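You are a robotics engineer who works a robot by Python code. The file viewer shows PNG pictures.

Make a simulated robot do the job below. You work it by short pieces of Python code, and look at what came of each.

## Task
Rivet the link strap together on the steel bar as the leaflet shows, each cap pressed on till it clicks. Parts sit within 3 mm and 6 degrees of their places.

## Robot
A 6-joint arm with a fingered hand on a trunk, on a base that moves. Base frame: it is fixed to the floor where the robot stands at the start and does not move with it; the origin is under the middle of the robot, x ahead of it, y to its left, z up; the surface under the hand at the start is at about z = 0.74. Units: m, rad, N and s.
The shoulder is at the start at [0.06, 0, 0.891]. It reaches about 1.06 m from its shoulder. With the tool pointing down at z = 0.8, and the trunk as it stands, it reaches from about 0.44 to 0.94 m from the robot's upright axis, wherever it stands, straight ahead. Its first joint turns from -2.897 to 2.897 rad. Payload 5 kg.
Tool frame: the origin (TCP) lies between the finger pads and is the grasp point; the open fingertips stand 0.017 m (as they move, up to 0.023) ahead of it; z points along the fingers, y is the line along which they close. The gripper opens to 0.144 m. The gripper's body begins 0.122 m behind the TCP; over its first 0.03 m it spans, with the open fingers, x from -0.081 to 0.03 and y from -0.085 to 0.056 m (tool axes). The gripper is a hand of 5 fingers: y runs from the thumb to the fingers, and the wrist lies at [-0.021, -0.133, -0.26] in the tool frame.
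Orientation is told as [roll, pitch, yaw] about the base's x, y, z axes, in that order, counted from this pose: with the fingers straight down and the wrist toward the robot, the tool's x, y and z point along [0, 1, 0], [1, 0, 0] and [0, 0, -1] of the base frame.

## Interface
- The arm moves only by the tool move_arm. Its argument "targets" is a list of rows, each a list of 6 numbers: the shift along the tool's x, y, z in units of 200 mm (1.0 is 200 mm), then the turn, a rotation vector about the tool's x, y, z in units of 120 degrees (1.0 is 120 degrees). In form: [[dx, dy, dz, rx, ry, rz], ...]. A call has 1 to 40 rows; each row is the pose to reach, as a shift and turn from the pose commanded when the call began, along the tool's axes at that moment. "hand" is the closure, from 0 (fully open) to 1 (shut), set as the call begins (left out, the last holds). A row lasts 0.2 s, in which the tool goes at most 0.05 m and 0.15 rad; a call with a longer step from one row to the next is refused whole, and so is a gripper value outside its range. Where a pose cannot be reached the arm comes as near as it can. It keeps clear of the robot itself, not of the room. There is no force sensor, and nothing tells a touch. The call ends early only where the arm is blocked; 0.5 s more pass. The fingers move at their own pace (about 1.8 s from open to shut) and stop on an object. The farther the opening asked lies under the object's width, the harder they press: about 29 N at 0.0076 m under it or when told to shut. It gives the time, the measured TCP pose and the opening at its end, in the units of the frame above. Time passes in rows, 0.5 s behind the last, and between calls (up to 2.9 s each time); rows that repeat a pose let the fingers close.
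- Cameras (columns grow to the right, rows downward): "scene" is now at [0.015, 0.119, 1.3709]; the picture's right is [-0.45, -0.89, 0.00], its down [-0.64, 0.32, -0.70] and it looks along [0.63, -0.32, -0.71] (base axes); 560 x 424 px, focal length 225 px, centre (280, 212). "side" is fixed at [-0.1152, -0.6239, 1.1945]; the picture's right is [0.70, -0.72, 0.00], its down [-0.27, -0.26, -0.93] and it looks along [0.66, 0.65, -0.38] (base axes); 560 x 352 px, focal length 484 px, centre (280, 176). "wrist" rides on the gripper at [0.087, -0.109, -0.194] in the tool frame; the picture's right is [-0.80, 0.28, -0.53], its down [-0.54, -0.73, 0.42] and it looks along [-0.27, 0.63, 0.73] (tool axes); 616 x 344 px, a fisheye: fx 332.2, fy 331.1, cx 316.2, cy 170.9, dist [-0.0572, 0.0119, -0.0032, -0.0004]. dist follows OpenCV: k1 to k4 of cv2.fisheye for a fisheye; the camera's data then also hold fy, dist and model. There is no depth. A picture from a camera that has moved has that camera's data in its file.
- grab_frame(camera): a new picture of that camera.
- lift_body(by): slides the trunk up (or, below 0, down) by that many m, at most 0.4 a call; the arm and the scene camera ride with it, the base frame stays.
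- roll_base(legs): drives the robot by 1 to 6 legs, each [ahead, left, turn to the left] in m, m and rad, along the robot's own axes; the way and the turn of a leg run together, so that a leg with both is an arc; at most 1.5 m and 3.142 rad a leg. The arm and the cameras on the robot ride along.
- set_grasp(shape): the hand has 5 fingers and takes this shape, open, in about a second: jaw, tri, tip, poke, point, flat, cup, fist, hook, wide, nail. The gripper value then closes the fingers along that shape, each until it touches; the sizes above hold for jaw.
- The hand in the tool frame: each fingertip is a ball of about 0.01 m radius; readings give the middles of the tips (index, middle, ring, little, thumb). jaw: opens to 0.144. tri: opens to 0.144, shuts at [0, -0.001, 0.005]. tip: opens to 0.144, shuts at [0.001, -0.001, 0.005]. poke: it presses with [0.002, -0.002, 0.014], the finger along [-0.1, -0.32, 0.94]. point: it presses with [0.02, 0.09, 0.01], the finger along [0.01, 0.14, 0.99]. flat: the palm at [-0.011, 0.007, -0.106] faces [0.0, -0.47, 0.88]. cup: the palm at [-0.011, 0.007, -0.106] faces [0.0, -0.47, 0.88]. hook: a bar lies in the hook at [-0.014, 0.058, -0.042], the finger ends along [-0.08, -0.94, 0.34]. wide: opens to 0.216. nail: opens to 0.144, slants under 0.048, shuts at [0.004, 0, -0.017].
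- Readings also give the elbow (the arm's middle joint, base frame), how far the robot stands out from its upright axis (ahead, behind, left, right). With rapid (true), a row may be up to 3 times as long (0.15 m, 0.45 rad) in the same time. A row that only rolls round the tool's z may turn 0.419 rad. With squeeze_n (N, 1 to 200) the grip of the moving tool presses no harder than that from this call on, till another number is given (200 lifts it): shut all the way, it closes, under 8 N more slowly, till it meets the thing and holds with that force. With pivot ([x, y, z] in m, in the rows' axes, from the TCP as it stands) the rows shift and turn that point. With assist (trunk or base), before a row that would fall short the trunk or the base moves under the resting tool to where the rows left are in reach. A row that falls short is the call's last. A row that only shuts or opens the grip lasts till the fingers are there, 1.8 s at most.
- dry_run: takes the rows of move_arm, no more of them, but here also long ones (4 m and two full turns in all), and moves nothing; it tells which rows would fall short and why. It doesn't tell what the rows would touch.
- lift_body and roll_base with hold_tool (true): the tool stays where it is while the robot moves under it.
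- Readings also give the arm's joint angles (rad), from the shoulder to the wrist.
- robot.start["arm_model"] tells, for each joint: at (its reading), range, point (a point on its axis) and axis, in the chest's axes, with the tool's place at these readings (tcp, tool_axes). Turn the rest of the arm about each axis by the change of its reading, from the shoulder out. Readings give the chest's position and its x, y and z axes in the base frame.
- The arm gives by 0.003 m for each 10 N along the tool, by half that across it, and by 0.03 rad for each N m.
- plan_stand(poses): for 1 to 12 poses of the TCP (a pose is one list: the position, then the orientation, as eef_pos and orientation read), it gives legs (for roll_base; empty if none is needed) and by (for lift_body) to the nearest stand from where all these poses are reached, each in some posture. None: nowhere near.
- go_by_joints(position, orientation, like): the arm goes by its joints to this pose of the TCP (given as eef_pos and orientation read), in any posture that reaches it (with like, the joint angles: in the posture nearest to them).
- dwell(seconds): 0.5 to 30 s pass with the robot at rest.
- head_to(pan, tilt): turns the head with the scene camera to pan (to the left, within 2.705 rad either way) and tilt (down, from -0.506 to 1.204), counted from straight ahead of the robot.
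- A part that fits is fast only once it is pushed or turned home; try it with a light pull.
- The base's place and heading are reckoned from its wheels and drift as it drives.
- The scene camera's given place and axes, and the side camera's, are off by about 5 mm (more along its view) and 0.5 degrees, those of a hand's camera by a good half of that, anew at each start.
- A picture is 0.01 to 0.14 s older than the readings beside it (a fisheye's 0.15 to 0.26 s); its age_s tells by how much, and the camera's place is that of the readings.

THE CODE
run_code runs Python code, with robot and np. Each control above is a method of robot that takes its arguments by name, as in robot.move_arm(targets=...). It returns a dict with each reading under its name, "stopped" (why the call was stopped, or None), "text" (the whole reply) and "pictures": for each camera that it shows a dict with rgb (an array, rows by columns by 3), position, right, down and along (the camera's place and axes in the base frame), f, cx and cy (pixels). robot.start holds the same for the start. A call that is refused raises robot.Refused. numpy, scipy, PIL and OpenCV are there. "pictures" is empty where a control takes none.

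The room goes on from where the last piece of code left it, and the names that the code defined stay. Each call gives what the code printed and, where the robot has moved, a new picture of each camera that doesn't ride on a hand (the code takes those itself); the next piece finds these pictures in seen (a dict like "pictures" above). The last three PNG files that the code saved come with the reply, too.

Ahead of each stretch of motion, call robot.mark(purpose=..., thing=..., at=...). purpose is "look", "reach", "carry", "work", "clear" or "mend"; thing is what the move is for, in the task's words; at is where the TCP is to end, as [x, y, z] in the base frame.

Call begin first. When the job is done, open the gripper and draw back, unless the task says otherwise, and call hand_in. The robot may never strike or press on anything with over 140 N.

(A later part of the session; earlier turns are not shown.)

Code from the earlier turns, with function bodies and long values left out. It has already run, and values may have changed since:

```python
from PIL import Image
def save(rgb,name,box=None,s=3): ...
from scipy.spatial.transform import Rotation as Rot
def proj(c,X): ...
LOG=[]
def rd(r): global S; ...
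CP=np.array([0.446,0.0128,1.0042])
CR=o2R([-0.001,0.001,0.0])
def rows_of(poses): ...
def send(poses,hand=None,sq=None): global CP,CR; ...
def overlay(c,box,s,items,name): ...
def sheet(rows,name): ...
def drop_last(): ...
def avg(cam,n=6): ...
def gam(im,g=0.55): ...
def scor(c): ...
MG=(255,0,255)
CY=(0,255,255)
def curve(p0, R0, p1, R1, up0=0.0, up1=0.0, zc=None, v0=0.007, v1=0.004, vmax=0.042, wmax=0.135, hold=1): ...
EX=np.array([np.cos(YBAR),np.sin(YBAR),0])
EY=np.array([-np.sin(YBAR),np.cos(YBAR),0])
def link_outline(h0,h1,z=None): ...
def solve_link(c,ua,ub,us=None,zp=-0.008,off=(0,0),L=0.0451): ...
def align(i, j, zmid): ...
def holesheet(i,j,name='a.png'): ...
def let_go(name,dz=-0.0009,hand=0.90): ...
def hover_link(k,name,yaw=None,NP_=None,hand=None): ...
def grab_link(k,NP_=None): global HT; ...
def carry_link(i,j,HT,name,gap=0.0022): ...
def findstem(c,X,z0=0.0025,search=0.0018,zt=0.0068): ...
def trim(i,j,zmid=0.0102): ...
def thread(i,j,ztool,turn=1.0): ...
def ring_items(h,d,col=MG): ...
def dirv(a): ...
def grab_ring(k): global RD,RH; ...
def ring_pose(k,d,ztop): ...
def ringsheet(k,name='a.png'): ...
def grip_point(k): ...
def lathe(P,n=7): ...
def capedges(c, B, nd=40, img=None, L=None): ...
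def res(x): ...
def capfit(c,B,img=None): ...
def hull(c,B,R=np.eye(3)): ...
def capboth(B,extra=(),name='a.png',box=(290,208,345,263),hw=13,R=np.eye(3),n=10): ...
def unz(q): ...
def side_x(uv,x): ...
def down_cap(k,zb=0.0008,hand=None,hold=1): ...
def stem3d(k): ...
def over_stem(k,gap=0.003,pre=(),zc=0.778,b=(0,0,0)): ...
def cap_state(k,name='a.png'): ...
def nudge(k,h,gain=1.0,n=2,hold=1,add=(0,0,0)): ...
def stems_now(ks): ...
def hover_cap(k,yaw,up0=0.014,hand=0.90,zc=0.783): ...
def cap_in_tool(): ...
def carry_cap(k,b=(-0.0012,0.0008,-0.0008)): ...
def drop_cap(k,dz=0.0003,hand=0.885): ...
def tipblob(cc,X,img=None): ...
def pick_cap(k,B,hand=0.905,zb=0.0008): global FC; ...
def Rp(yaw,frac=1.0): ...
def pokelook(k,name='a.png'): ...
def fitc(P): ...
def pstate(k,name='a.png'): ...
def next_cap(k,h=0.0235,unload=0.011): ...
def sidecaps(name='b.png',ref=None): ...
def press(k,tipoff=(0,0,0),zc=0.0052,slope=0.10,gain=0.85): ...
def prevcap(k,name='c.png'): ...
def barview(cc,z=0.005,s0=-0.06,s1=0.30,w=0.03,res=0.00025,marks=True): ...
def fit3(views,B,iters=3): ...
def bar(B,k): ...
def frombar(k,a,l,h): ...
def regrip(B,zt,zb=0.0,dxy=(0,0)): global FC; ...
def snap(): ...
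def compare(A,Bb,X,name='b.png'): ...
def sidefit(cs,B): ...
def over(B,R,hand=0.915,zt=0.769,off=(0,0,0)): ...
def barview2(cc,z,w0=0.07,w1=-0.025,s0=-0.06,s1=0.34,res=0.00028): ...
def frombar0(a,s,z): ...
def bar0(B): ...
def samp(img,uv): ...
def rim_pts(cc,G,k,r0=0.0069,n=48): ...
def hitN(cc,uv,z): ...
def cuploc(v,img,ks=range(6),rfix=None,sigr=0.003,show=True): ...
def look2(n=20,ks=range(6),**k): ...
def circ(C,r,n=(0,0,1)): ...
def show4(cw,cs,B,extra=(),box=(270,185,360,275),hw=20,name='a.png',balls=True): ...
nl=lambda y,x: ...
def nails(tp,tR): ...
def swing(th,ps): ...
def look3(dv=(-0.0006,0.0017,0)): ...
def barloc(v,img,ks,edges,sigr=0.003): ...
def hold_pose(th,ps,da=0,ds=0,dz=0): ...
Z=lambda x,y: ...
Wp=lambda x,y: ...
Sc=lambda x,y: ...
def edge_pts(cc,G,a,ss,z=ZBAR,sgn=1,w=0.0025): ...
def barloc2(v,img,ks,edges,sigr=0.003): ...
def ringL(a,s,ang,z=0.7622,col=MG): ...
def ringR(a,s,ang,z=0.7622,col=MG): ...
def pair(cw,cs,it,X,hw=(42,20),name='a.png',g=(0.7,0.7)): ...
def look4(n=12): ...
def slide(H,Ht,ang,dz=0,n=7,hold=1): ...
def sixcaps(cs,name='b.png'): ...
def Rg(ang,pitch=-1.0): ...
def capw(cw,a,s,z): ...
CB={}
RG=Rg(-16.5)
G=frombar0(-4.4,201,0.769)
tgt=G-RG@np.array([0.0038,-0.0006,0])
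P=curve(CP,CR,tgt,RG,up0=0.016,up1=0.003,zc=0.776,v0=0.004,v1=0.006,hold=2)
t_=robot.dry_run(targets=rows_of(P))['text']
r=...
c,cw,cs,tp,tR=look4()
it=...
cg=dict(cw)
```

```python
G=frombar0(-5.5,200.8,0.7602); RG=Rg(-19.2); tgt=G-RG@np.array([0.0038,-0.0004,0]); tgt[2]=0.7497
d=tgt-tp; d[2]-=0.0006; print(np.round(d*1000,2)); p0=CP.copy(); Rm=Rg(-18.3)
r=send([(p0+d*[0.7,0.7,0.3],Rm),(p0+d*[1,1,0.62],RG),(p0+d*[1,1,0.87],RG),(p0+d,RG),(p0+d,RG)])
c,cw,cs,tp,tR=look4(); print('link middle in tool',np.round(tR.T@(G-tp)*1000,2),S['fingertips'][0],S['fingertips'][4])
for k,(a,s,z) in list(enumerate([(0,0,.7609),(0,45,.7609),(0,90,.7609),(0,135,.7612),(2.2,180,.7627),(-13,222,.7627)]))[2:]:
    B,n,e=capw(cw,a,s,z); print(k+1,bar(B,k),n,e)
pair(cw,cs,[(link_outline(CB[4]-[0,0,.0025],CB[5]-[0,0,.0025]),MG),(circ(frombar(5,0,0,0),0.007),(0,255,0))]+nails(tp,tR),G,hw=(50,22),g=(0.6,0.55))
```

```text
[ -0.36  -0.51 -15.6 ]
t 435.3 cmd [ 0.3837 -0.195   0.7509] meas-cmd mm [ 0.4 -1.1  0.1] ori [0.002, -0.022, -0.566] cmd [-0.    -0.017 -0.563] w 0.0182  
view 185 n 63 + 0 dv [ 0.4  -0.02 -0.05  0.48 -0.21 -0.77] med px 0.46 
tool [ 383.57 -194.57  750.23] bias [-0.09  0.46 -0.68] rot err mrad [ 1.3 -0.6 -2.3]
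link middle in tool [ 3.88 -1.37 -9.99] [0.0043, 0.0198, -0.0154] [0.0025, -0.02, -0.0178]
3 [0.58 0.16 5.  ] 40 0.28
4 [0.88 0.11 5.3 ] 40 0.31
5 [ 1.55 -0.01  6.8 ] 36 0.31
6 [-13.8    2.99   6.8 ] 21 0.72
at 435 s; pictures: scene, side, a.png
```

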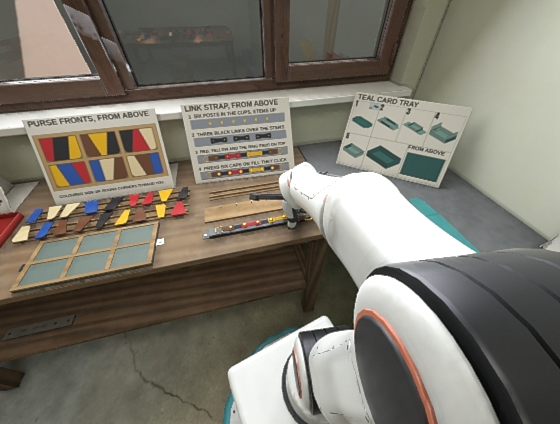

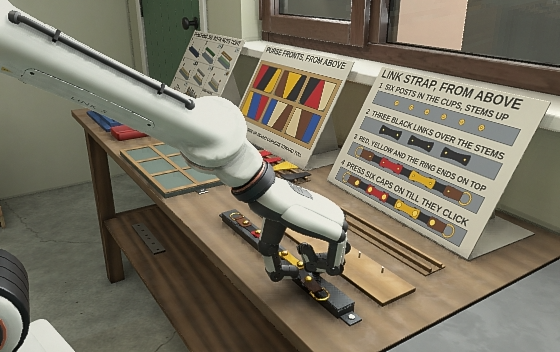

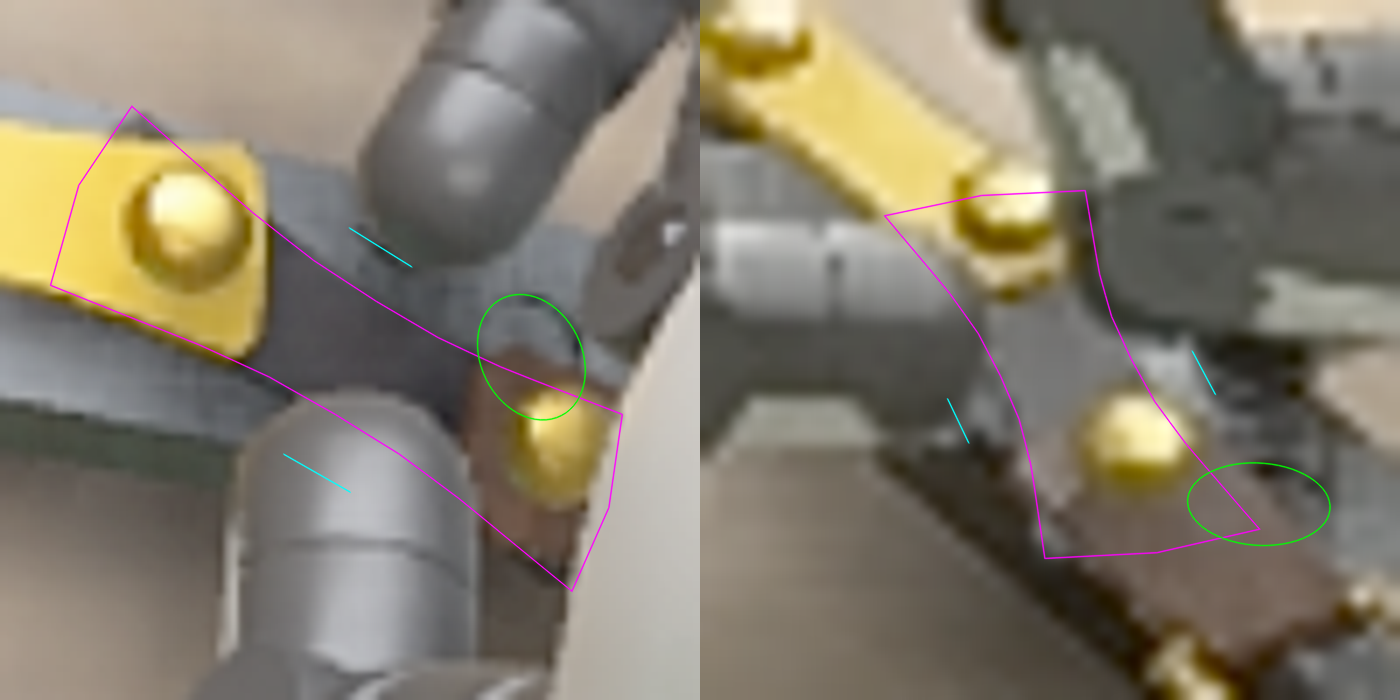

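```python
r=send([(CP+[0,0,-0.0006],CR)]*2,hand=0.964,sq=5); print(r['fingertips'][0],r['fingertips'][4])
c,cw,cs,tp,tR=look4(n=8)
for k,(a,s,z) in list(enumerate([(0,0,.7609),(0,45,.7609),(0,90,.7609),(0,135,.7612),(2.2,180,.7627),(-13,222,.7627)]))[2:]:
    B,n,e=capw(cw,a,s,z); CB[k]=B; print(k+1,bar(B,k),n,e)
print('side 6',bar(sidefit(cs,CB[5]+[0,0,0.0006]),5))
pair(cw,cs,[(link_outline(CB[4]-[0,0,.0025],CB[5]-[0,0,.0025]),MG),(circ(frombar(5,0,0,0),0.007),(0,255,0))],G,hw=(50,22),g=(0.6,0.55))
```

```text
t 436.6 cmd [ 0.3837 -0.195   0.7503] meas-cmd mm [ 0.3 -1.1  0.3] ori [0.002, -0.02, -0.566] cmd [-0.    -0.017 -0.563] w 0.0079  
[0.0048, 0.0134, -0.017] [0.004, -0.0144, -0.0191]
view 186 n 70 + 0 dv [ 0.32 -0.24 -0.09  0.02 -0.46 -1.94] med px 0.78 
tool [ 383.32 -194.96  749.83] bias [-0.34  0.07 -0.47] rot err mrad [ 0.1 -0.3 -3.2]
3 [0.64 0.43 5.  ] 39 0.36
4 [0.77 0.27 5.3 ] 40 0.37
5 [1.07 0.27 6.8 ] 36 0.21
6 [-14.32   3.41   6.8 ] 34 0.66
side 6 [-14.72   4.57   7.4 ]
at 437 s; pictures: scene, side, a.png
```

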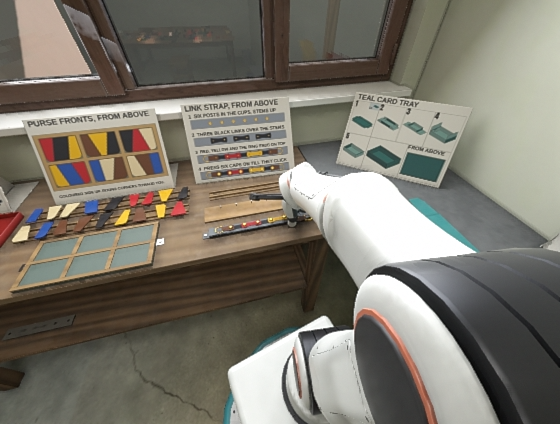

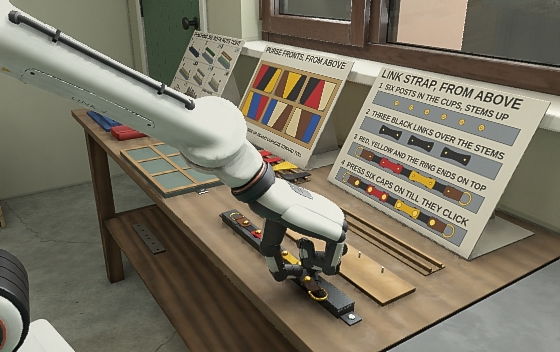

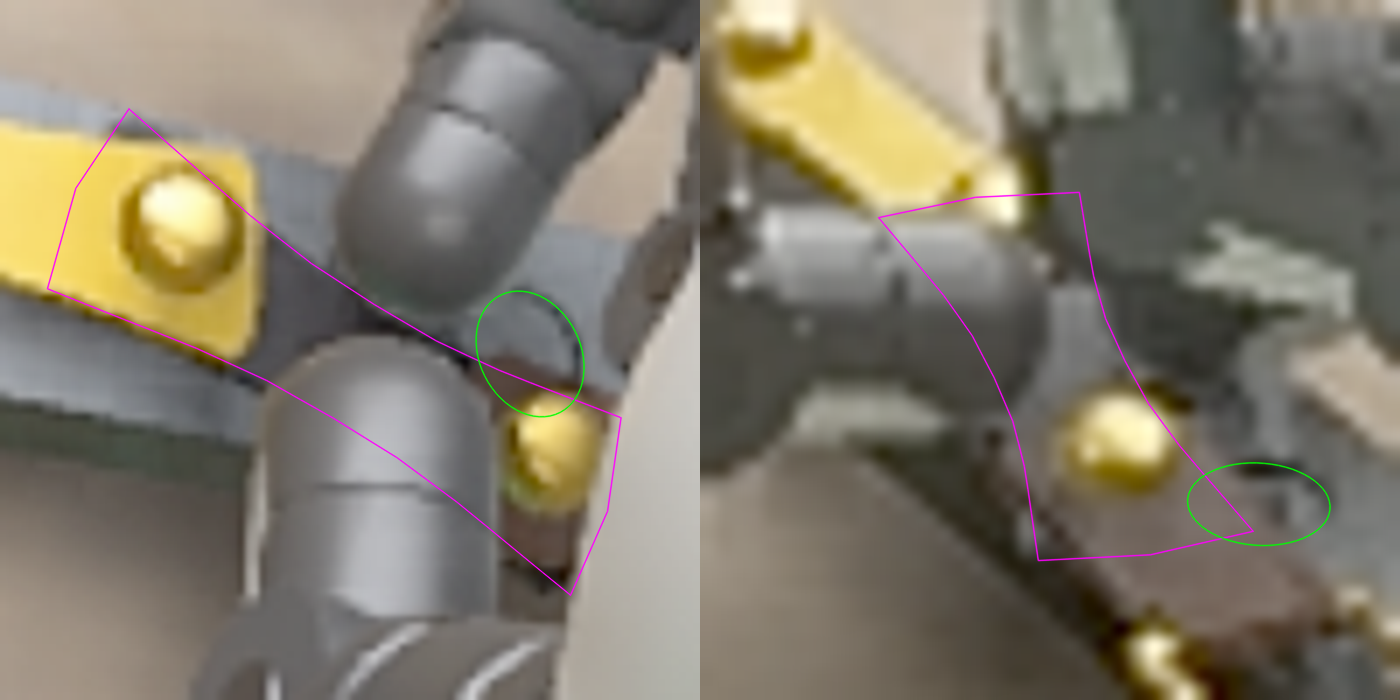

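```python
import inspect
c,cw,cs,tp,tR=look4()
print('tp',tp,'CP',CP)
for k,(a,s,z) in {3:(0,135,0.7609),4:(1.1,179.7,0.7627),5:(-14.4,221.4,0.7627)}.items():
    try:
        B,n,e=capw(cw,a,s,z); print(k+1,bar(B,k),n,e)
    except Exception as ex: print(k,ex)
Image.fromarray(gam(cw['rgb'],0.7)).resize((1232,688),Image.BICUBIC).save('a.png')
Image.fromarray(barview2(cs,0.762)).save('b.png')
Image.fromarray(cs['rgb']).resize((1120,704),Image.BICUBIC).save('c.png')
```

```text
view 187 n 69 + 0 dv [ 0.38 -0.21 -0.24 -0.19 -0.61 -2.03] med px 0.8 
tool [ 383.39 -194.97  749.72] bias [-0.26  0.06 -0.59] rot err mrad [-0.1 -0.5 -3.3]
tp [ 0.38339168 -0.19497045  0.74971648] CP [ 0.3836542  -0.19503176  0.7503018 ]
4 [0.92 0.25 5.  ] 40 0.36
5 [1.08 0.37 6.8 ] 37 0.21
6 [-14.31   3.58   6.8 ] 35 0.74
at 437 s; pictures: a.png, b.png, c.png
```

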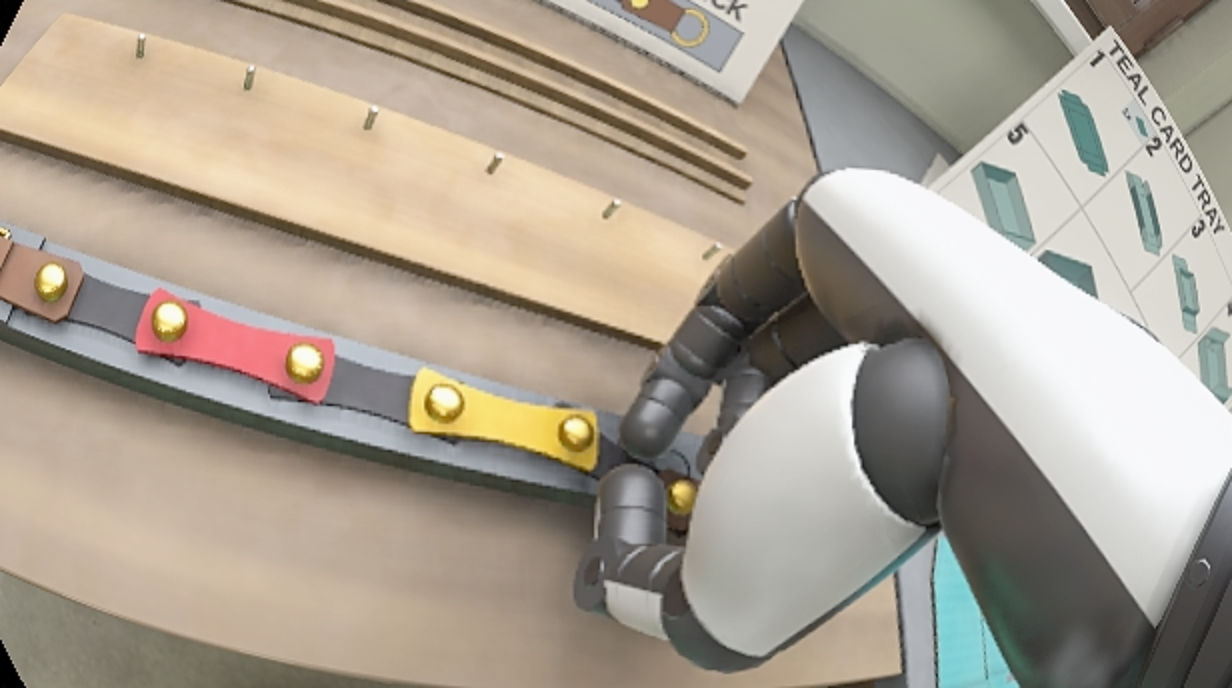

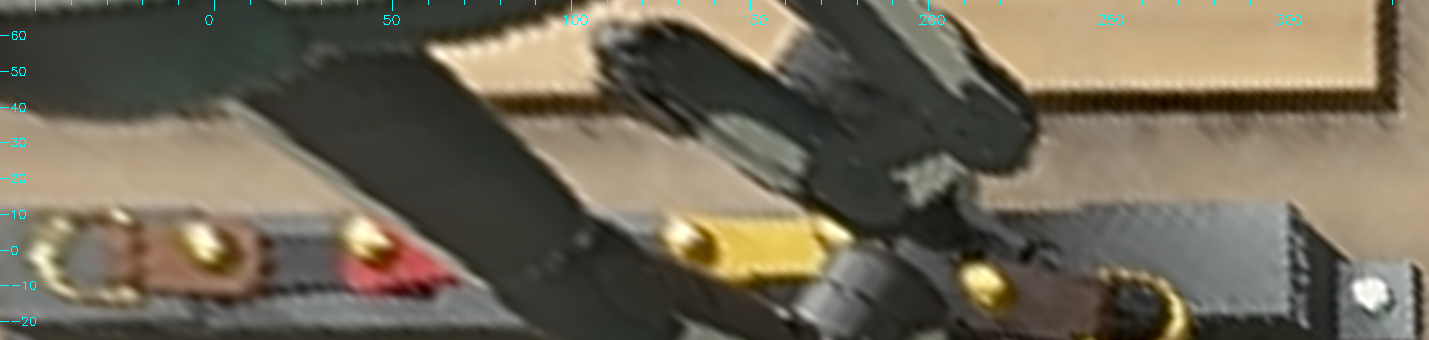

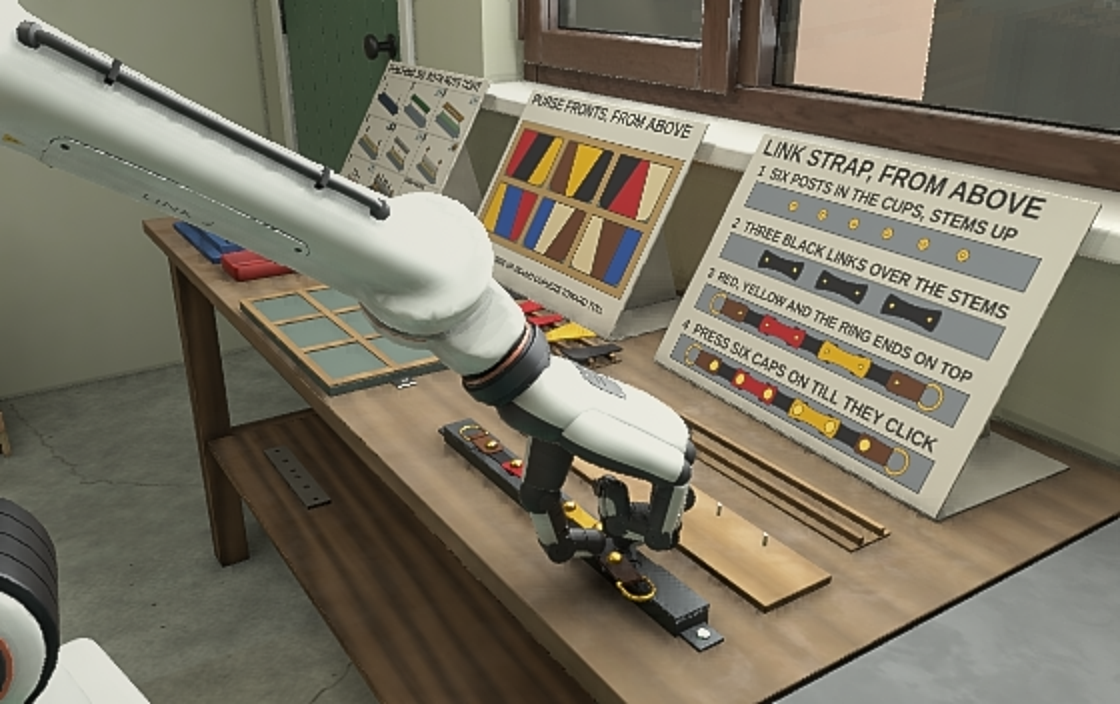

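```python
H=(CB[4]+CB[5])/2; Ht=frombar0(0.1,202.4,0.7627)
P=slide(H,Ht,20.0,n=8)
robot.mark(purpose='mend',thing='black link',at=[float(x) for x in P[-1][0]])
send(P)
c,cw,cs,tp,tR=look4()
for k,(a,s,z) in {2:(0,90,0.7609),3:(0,135,0.7609),4:(0,180,0.762),5:(0,225,0.762)}.items():
    try:
        B,n,e=capw(cw,a,s,z); print(k+1,bar(B,k),n,e)
    except Exception as ex: print(k,ex)
it=[(hull(cw,frombar(k,0,0,5.0)),MG) for k in (3,4,5)]
pair(cw,cs,it,frombar0(0,205,0.76),hw=(60,30))
Image.fromarray(barview2(cs,0.762)).save('b.png')
```

```text
t 438.7 cmd [ 0.3911 -0.1982  0.7503] meas-cmd mm [-0.8  0.  -1.3] ori [0.001, -0.019, -0.215] cmd [ 0.    -0.017 -0.214] w 0.0057  
view 188 n 143 + 0 dv [-0.15 -0.48  0.33  1.06  0.28 -2.28] med px 0.12 
tool [ 390.08 -198.35  750.38] bias [-1.06 -0.13  0.08] rot err mrad [ 2.9 -0.5 -2.7]
3 [0.54 0.07 5.  ] 40 0.21
4 [ 0.06 -0.75  5.  ] 40 0.38
5 [-0.07 -1.61  6.1 ] 38 0.43
6 [-0.66 -0.09  6.1 ] 24 0.33
at 439 s; pictures: scene, side, a.png, b.png
```

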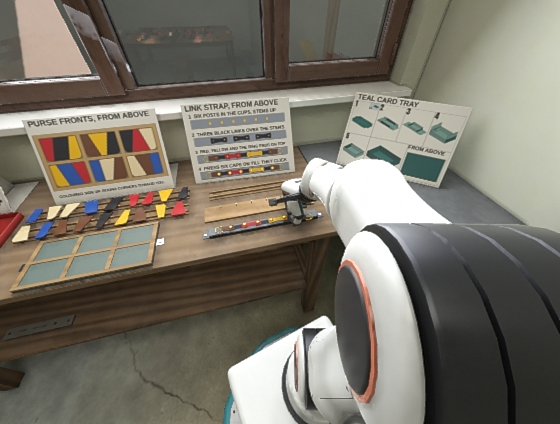

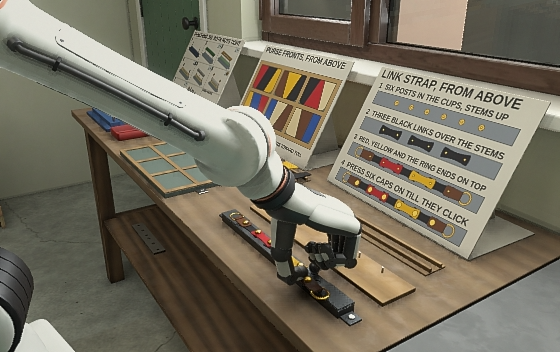

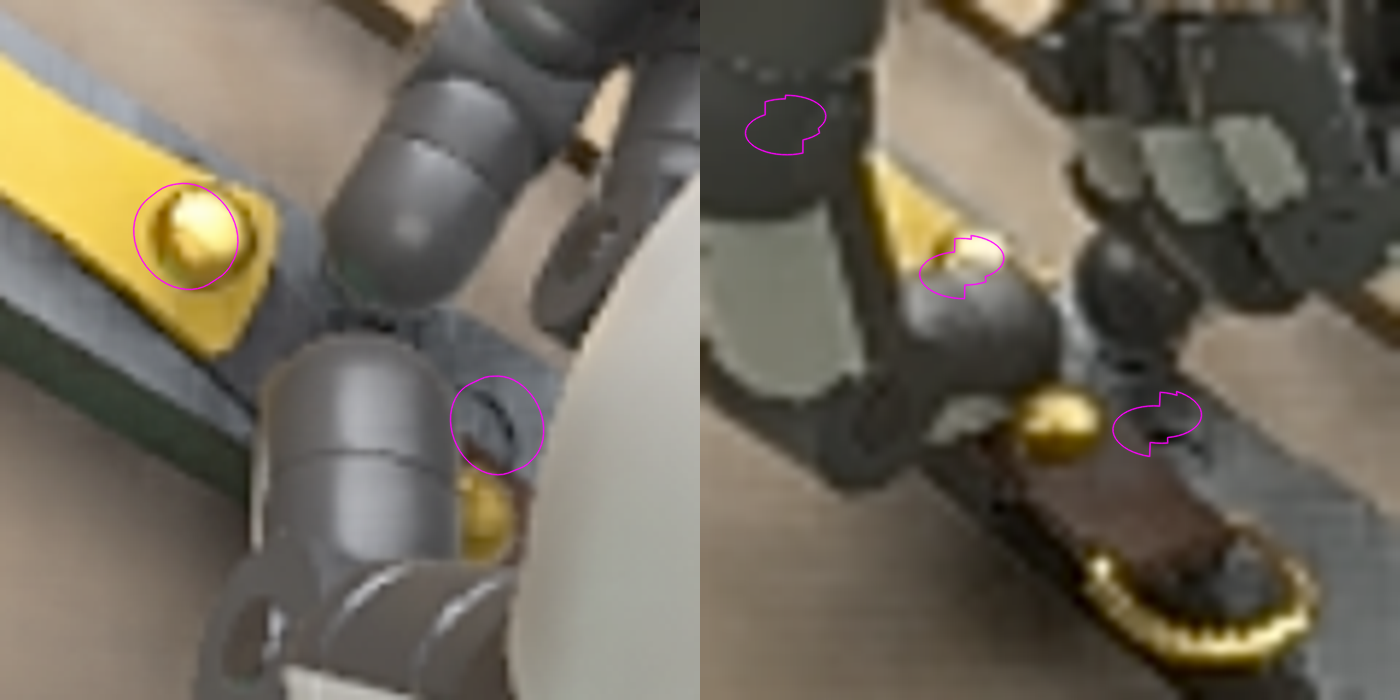

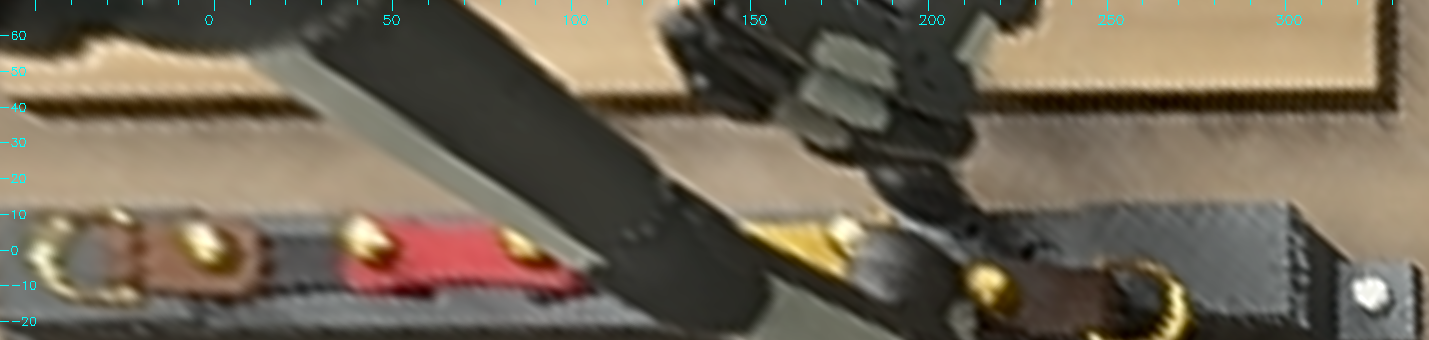

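```python
for L in LOG[-60:]:
    print(L['t'],np.round(L['CP'],4) if 'CP' in L else None,L['width'],L.get('hand'),np.round(L['fingertips'][0],4),np.round(L['fingertips'][4],4))
cw['rgb']=avg('wrist',30)['rgb']
it=nails(tp,tR)+[(hull(cw,frombar(4,0,-1.6,6.1)),MG)]
u=proj(cw,frombar0(-5,203,0.759)).astype(int)
cg=dict(cw); cg['rgb']=gam(cw['rgb'],0.55)
a=overlay(cg,(u[0]-36,u[1]-36,u[0]+36,u[1]+36),12,[],None); b=overlay(cg,(u[0]-36,u[1]-36,u[0]+36,u[1]+36),12,it,None)
sheet([[a,b]],'a.png')
```

```text
272.6 [ 0.3936 -0.1745  0.7649] 0.0 None [0.0032 0.0001 0.0037] [ 0.0086 -0.0037 -0.0575]
275.4 [ 0.3833 -0.2188  0.7842] 0.0 None [ 0.0044 -0.0015  0.0033] [ 0.0081 -0.0048 -0.0583]
276.6 [ 0.3862 -0.1728  0.803 ] 0.0 None [ 0.0044 -0.0015  0.0033] [ 0.0081 -0.0048 -0.0583]
277.5 None 0.1342 None [-0.0009  0.0761  0.0062] [ 0.0014 -0.0765  0.004 ]
290.3 [ 0.3862 -0.1721  0.769 ] 0.0133 None [ 0.0042  0.0163 -0.0156] [ 0.0031 -0.0187 -0.0178]
291.4 [ 0.3854 -0.1717  0.7569] 0.0101 None [ 0.0051  0.0151 -0.0165] [ 0.0028 -0.0167 -0.0177]
292.6 [ 0.3854 -0.1717  0.7569] 0.0041 None [ 0.0047  0.0114 -0.016 ] [ 0.0031 -0.0141 -0.0184]
297.5 [ 0.3854 -0.1717  0.7599] 0.0027 None [ 0.0046  0.0119 -0.0148] [ 0.0031 -0.0141 -0.0184]
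298.9 [ 0.3958 -0.1748  0.7604] 0.002 None [ 0.0046  0.0119 -0.0148] [ 0.0042 -0.0126 -0.0177]
300.5 [ 0.3951 -0.1759  0.7594] 0.002 None [ 0.0046  0.0119 -0.0148] [ 0.0042 -0.0126 -0.0177]
301.6 [ 0.3944 -0.1759  0.756 ] 0.0022 None [ 0.0057  0.011  -0.015 ] [ 0.0042 -0.0126 -0.0177]
304.0 [ 0.403  -0.1304  0.77  ] 0.0151 None [ 0.0041  0.0181 -0.0166] [ 0.0036 -0.0183 -0.0179]
305.3 [ 0.4023 -0.1319  0.7564] 0.0103 None [ 0.0053  0.0172 -0.0159] [ 0.0033 -0.0157 -0.0179]
306.4 [ 0.4023 -0.1319  0.7564] 0.0039 None [ 0.0049  0.0111 -0.0162] [ 0.0031 -0.0137 -0.0174]
309.6 [ 0.4057 -0.1327  0.7588] 0.0024 None [ 0.0049  0.0111 -0.0162] [ 0.0025 -0.0109 -0.0191]
310.7 [ 0.4049 -0.1325  0.7553] 0.0011 None [ 0.0052  0.0096 -0.0156] [ 0.0027 -0.0129 -0.0178]
312.8 [ 0.3997 -0.1787  0.772 ] 0.0135 None [ 0.0045  0.0181 -0.0152] [ 0.0031 -0.0179 -0.0177]
317.2 [ 0.4438 -0.1789  0.769 ] 0.0139 None [ 0.0045  0.0181 -0.0152] [ 0.0031 -0.0179 -0.0177]
318.3 [ 0.4403 -0.1793  0.7495] 0.0104 None [ 0.0039  0.016  -0.0165] [ 0.0028 -0.0171 -0.0175]
319.5 [ 0.4428 -0.1822  0.7385] 0.0111 None [ 0.0039  0.016  -0.0165] [ 0.0031 -0.0158 -0.018 ]
320.6 [ 0.4428 -0.1822  0.7385] 0.006 None [ 0.0035  0.0124 -0.0146] [ 0.0029 -0.0144 -0.0182]
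322.2 [ 0.4415 -0.1864  0.7394] 0.0089 None [ 0.0048  0.0146 -0.0157] [ 0.0032 -0.0159 -0.0179]
323.5 [ 0.4417 -0.188   0.7456] 0.008 None [ 0.0037  0.0144 -0.0152] [ 0.0033 -0.0159 -0.0167]
324.7 [ 0.4412 -0.1906  0.7415] 0.0085 None [ 0.004   0.0142 -0.0164] [ 0.0033 -0.0159 -0.0167]
326.1 [ 0.4412 -0.1906  0.7408] 0.0053 None [ 0.0053  0.0147 -0.0159] [ 0.0028 -0.0117 -0.0181]
327.7 [ 0.4412 -0.1906  0.7548] 0.0054 None [ 0.0046  0.0148 -0.0156] [ 0.0026 -0.0115 -0.0176]
330.4 [ 0.4412 -0.1906  0.7823] 0.0002 None [ 0.0052  0.0086 -0.0165] [ 0.0028 -0.0079 -0.0179]
331.7 [ 0.4399 -0.1903  0.7452] 0.0093 None [ 0.0042  0.0153 -0.0163] [ 0.003  -0.0167 -0.0178]
333.1 [ 0.4389 -0.1935  0.7391] 0.0098 None [ 0.0042  0.0153 -0.0163] [ 0.003  -0.0167 -0.0178]
334.4 [ 0.4389 -0.1935  0.7379] 0.0075 None [ 0.0045  0.0138 -0.0168] [ 0.0024 -0.013  -0.0187]
336.7 [ 0.4389 -0.1935  0.7459] 0.0051 None [ 0.0051  0.0129 -0.0158] [ 0.0044 -0.013  -0.0183]
339.1 [ 0.4389 -0.1935  0.7699] 0.0047 None [ 0.0051  0.0129 -0.0158] [ 0.0042 -0.0115 -0.0187]
343.9 [ 0.3985 -0.1809  0.7699] 0.0016 None [ 0.0056  0.0126 -0.0163] [ 0.0033 -0.0098 -0.018 ]
346.5 [ 0.4035 -0.1656  0.7581] 0.0015 None [ 0.0056  0.0126 -0.0163] [ 0.0033 -0.0098 -0.018 ]
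348.0 [ 0.4035 -0.1656  0.7581] 0.0259 None [ 0.002   0.0258 -0.0163] [ 0.0036 -0.0207 -0.0183]
350.7 [ 0.4045 -0.1577  0.7555] 0.0202 None [ 0.0041  0.0205 -0.0167] [ 0.0036 -0.0207 -0.0183]
352.4 [ 0.4053 -0.1507  0.7562] 0.0125 None [ 0.0053  0.0208 -0.0166] [ 0.003  -0.0103 -0.0177]
354.8 [ 0.409  -0.1473  0.7677] 0.0052 None [ 0.0049  0.0174 -0.0157] [ 0.0032 -0.0058 -0.019 ]
358.1 [ 0.4164 -0.1325  0.7589] 0.0027 None [ 0.0052  0.0161 -0.0158] [ 0.003  -0.0051 -0.0193]
364.5 [ 0.4176 -0.1325  0.7543] 0.0037 None [ 0.0044  0.0157 -0.0175] [ 0.0026 -0.0048 -0.0184]
367.3 [ 0.4176 -0.1325  0.7533] 0.0225 None [ 0.0047  0.023  -0.0155] [ 0.0031 -0.0221 -0.018 ]
373.0 [ 0.4171 -0.1305  0.7673] 0.0222 None [ 0.004   0.022  -0.0162] [ 0.0031 -0.0221 -0.018 ]
377.1 [0.432  0.0185 0.768 ] 0.0222 None [ 0.004   0.022  -0.0162] [ 0.0031 -0.0221 -0.018 ]
378.5 [0.4313 0.0196 0.7526] 0.0222 None [ 0.004   0.022  -0.0162] [ 0.0031 -0.0221 -0.018 ]
380.0 [0.4313 0.0196 0.7523] 0.0064 None [ 0.0045  0.0105 -0.0173] [ 0.003  -0.0153 -0.0197]
382.1 [0.4446 0.0166 0.7523] 0.0002 None [ 0.005   0.006  -0.0167] [ 0.0029 -0.0103 -0.0206]
383.9 [0.4501 0.016  0.7549] 0.0002 None [ 0.0058  0.0061 -0.016 ] [ 0.0033 -0.01   -0.0191]
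385.6 [0.4501 0.016  0.7552] 0.0193 None [ 0.0046  0.0212 -0.015 ] [ 0.003  -0.0198 -0.0178]
387.7 [0.4601 0.0137 0.7662] 0.0194 None [ 0.0041  0.02   -0.0155] [ 0.003  -0.0198 -0.0178]
389.4 [ 0.414  -0.0644  0.7655] 0.0194 None [ 0.0041  0.02   -0.0155] [ 0.003  -0.0198 -0.0178]
390.5 [ 0.4131 -0.0633  0.7506] 0.0194 None [ 0.0041  0.02   -0.0155] [ 0.003  -0.0198 -0.0178]
392.0 [ 0.4131 -0.0633  0.7506] 0.007 None [ 0.0052  0.0118 -0.0166] [ 0.0038 -0.0149 -0.0191]
394.5 [ 0.4204 -0.0654  0.751 ] 0.0002 None [ 0.0051  0.0082 -0.0148] [ 0.0036 -0.0104 -0.0182]
416.2 [ 0.4208 -0.0655  0.7492] 0.006 None [ 0.0049  0.0129 -0.0172] [ 0.0026 -0.0136 -0.0181]
426.9 [ 0.4224 -0.0659  0.749 ] 0.0052 None [ 0.0049  0.0129 -0.0172] [ 0.0026 -0.0136 -0.0181]
431.8 [ 0.4224 -0.0659  0.7493] 0.0209 None [ 0.0046  0.0207 -0.0147] [ 0.0022 -0.0211 -0.0177]
434.0 [ 0.384  -0.1945  0.7665] 0.0182 None [ 0.0043  0.0198 -0.0154] [ 0.0025 -0.02   -0.0178]
435.3 [ 0.3837 -0.195   0.7509] 0.0182 None [ 0.0043  0.0198 -0.0154] [ 0.0025 -0.02   -0.0178]
436.6 [ 0.3837 -0.195   0.7503] 0.0079 None [ 0.0048  0.0134 -0.017 ] [ 0.004  -0.0144 -0.0191]
438.7 [ 0.3911 -0.1982  0.7503] 0.0057 None [ 0.0045  0.0125 -0.016 ] [ 0.0031 -0.0143 -0.0188]
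at 439 s; pictures: a.png
```

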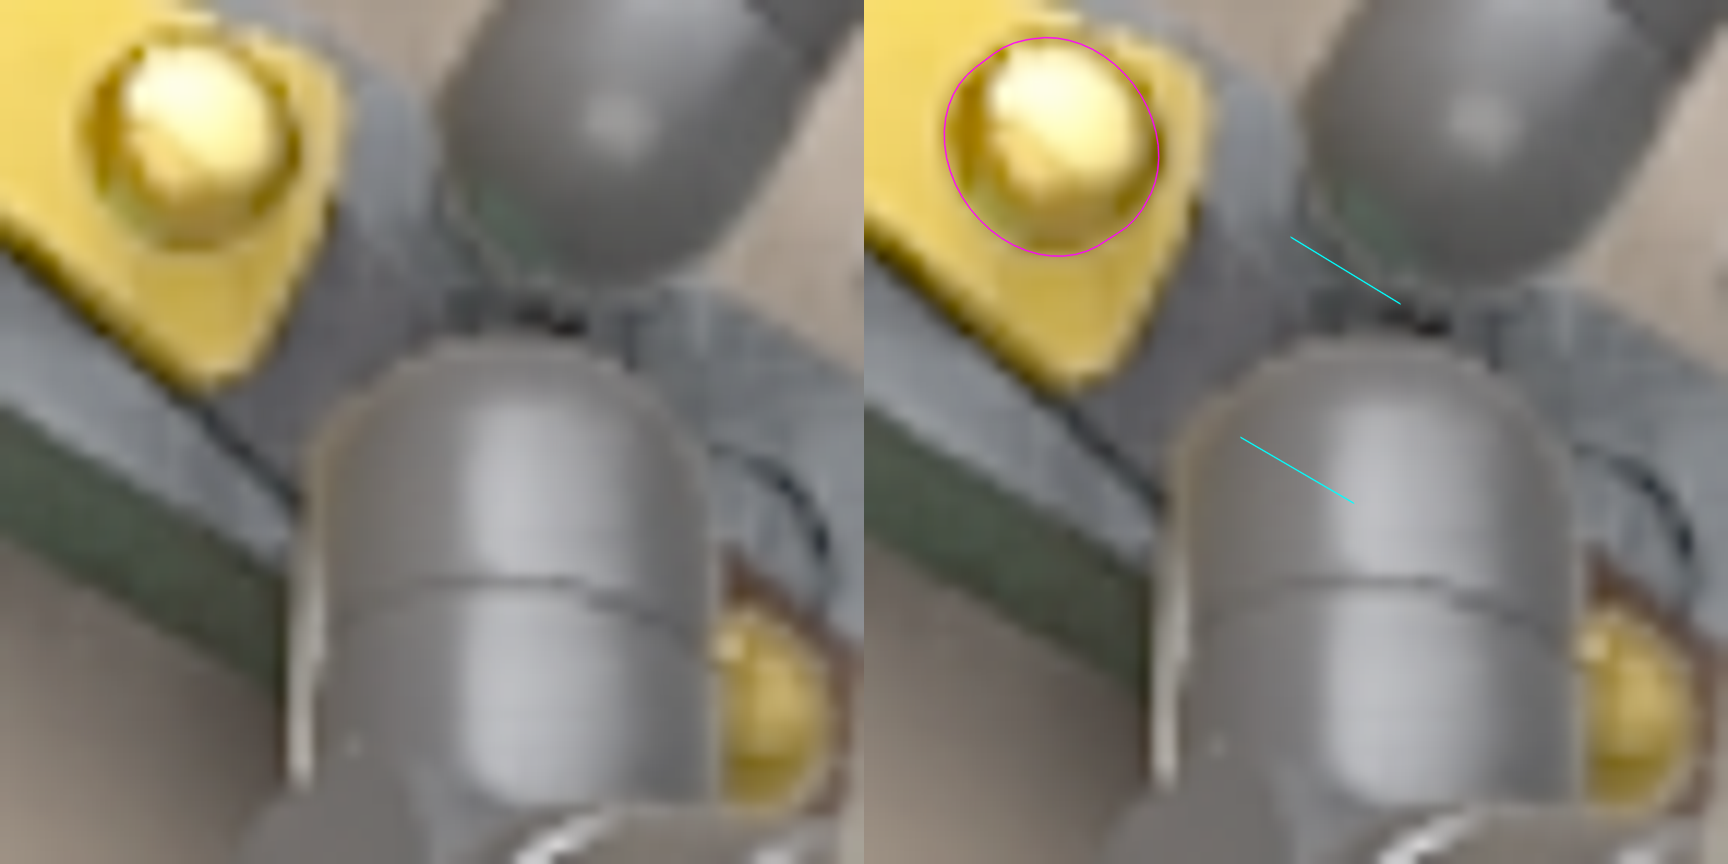

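```python
h5=frombar(4,-0.07,-1.6,4.3)
for a6,s6 in [(-12.5,224.5)]:
    h6=frombar0(a6,s6,0.7602)
    it=[(link_outline(h5,h6),(0,255,0)),(hull(cw,frombar0(a6,s6,0.7627)),MG),(hull(cw,frombar(4,-0.07,-1.6,6.1)),MG)]+nails(tp,tR)+[(circ(frombar(5,0,0,0),0.0055),CY)]
    u=proj(cw,frombar0(-5,205,0.759)).astype(int)
    cg=dict(cw); cg['rgb']=gam(cw['rgb'],0.55)
    a=overlay(cg,(u[0]-42,u[1]-42,u[0]+42,u[1]+42),10,it,None)
    it=[(link_outline(h5,h6),(0,255,0)),(hull(cs,frombar0(a6,s6,0.7627)),MG)]+nails(tp,tR)+[(circ(frombar(5,0,0,0),0.0055),CY)]+ringR(a6,s6,-7)
    u=proj(cs,frombar0(-5,225,0.759)).astype(int)
    cg=dict(cs); cg['rgb']=gam(cs['rgb'],0.55)
    b=overlay(cg,(u[0]-24,u[1]-24,u[0]+24,u[1]+24),17.5,it,None)
    sheet([[a,b]],'a.png')
    b0=overlay(cg,(u[0]-24,u[1]-24,u[0]+24,u[1]+24),17.5,[],None)
    sheet([[b0]],'b.png')
```

```text
at 439 s; pictures: a.png, b.png
```

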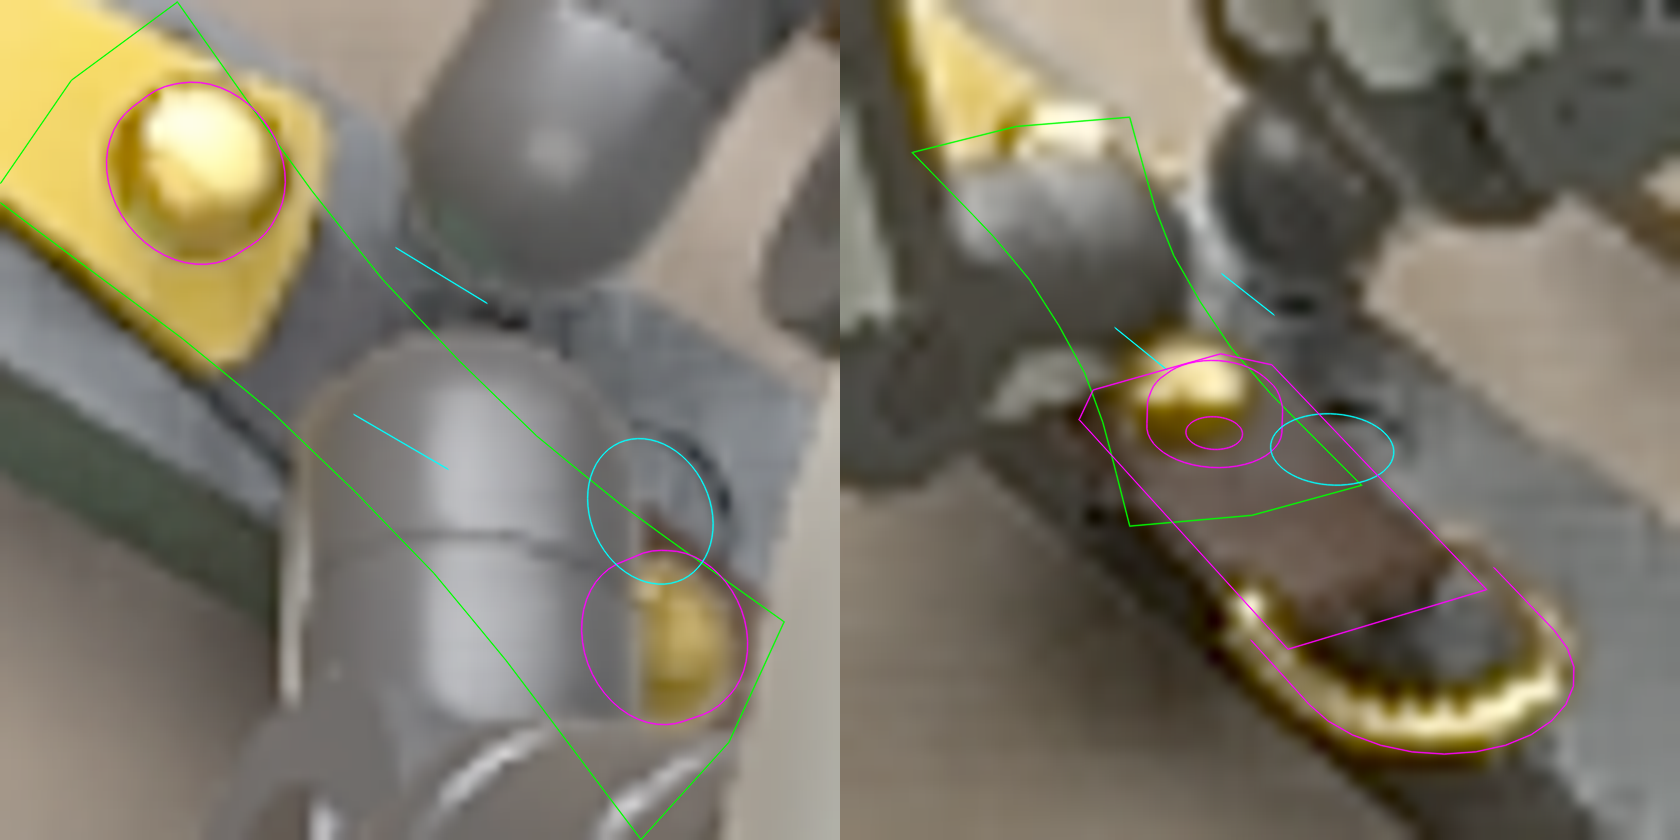

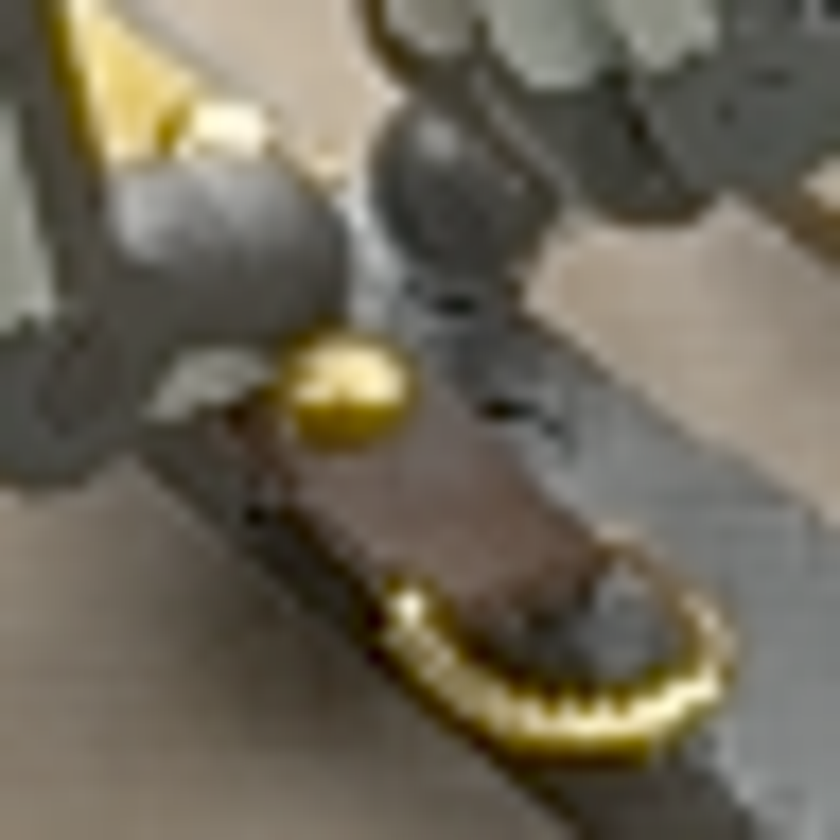

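```python
B6=sidefit(cs,frombar0(-13.5,223,0.7627+0.0006)); print('r6 side',bar0(B6))
B5,n,e=capw(cw,0,181.5,0.7625); print('r5',bar0(B5),n,e)
d=B6-B5; ang=np.degrees(np.arctan2(d@EX,-d@EY)); print('ang',ang,'len',np.linalg.norm(d[:2]))
M=(B5+B6)/2; RG=Rg(ang,-2.5); b=tp-CP
PC=np.array([0.0038,-0.0005,-0.0068])
T=M-RG@PC; T[2]=0.7522; T=T-b
print(T,CP)
robot.mark(purpose='mend',thing='black link',at=[float(x) for x in T])
p0=CP.copy(); R0=CR.copy(); rv=Rot.from_matrix(R0.T@RG).as_rotvec(); P=[]
for u,z in ((0.1,0.0016),(0.35,0.0025),(0.7,0.0025),(1,T[2]-p0[2]),(1,T[2]-p0[2])):
    p=p0+(T-p0)*u; p[2]=p0[2]+z; P.append((p,R0@Rot.from_rotvec(rv*u).as_matrix()))
send(P,hand=0.915,sq=5)
c,cw,cs,tp,tR=look4()
print(S['fingertips'][0],S['fingertips'][4])
for k,(a,s,z) in {2:(0,90,0.7609),3:(0,135,0.7609),4:(0,181.5,0.7627),5:(-13.5,223,0.7627)}.items():
    B,n,e=capw(cw,a,s,z); print(k+1,bar(B,k),n,e); CB[k]=B
it=[(link_outline(CB[4]-[0,0,0.0025],CB[5]-[0,0,0.0025]),(0,255,0))]+nails(tp,tR)
pair(cw,cs,it,frombar0(-6,205,0.76),hw=(42,24))
```

```text
r6 side [-14.92 221.33 763.3 ]
r5 [ -0.03 181.13 762.5 ] 37 0.38
ang -20.326133657180378 len 0.04287976199156182
[ 0.38195457 -0.19393918  0.75212258] [ 0.39114411 -0.1982202   0.7503018 ]
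t 440.5 cmd [ 0.382  -0.1939  0.7521] meas-cmd mm [-0.6 -1.5 -0.5] ori [-0.001, -0.043, -0.587] cmd [-0.    -0.044 -0.582] w 0.0127  
view 189 n 74 + 0 dv [-0.39  1.62  2.44 -0.46 -2.48 -0.02] med px 0.78 
view 189 n 69 + 0 dv [-0.11  1.94  1.09 -0.02 -1.02 -0.62] med px 0.77 
tool [ 380.72 -194.57  751.33] bias [-1.24 -0.63 -0.8 ] rot err mrad [-0.9  4.8 -3.3]
[0.0043, 0.0171, -0.0159] [0.0034, -0.0168, -0.0183]
3 [0.71 0.32 5.  ] 40 0.26
4 [1.2  0.08 5.  ] 39 0.23
5 [-0.05 -2.37  6.8 ] 25 0.6
6 [-13.91   1.93   6.8 ] 14 0.5
at 441 s; pictures: scene, side, a.png
```

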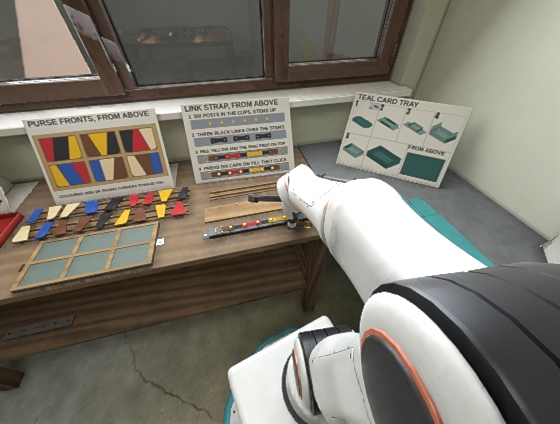

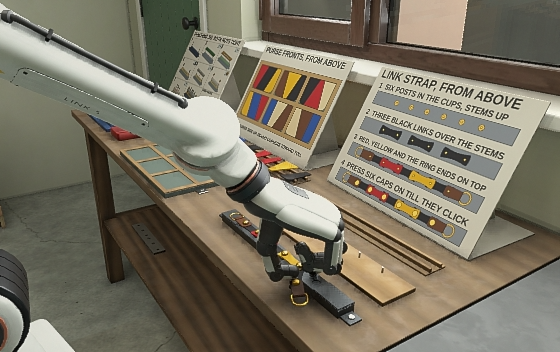

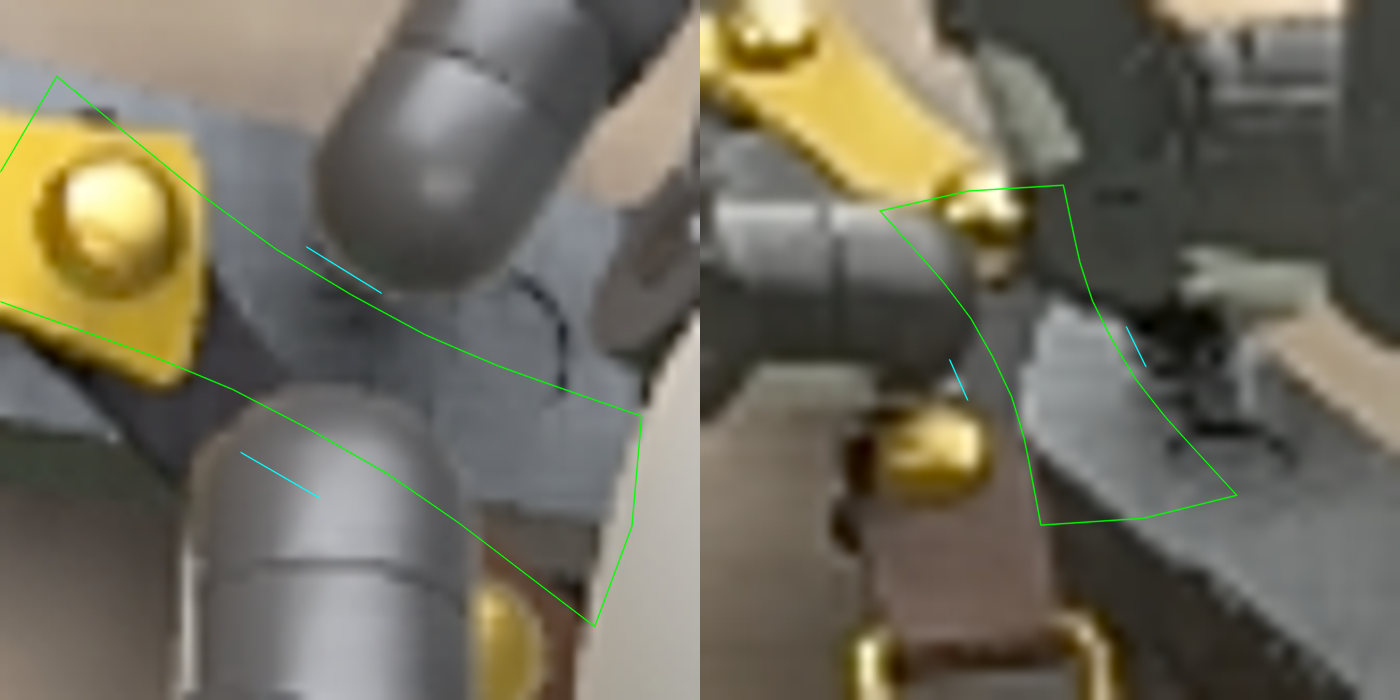

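```python
cw['rgb']=avg('wrist',30)['rgb']; cs=scor(avg('side',40))
Image.fromarray(gam(cw['rgb'],0.65)[120:344,150:420]).resize((1350,1120),Image.BICUBIC).save('a.png')
u=proj(cs,frombar0(-15,200,0.757)).astype(int)
Image.fromarray(gam(cs['rgb'],0.6)[u[1]-45:u[1]+45,u[0]-60:u[0]+60]).resize((1440,1080),Image.BICUBIC).save('b.png')
print(u)
sc=avg('scene',20); u=proj(sc,frombar0(-15,200,0.757)).astype(int)
Image.fromarray(gam(sc['rgb'],0.7)[u[1]-25:u[1]+25,u[0]-45:u[0]+35]).resize((1280,800),Image.BICUBIC).save('c.png')
```

```text
[298 276]
at 441 s; pictures: a.png, b.png, c.png
```

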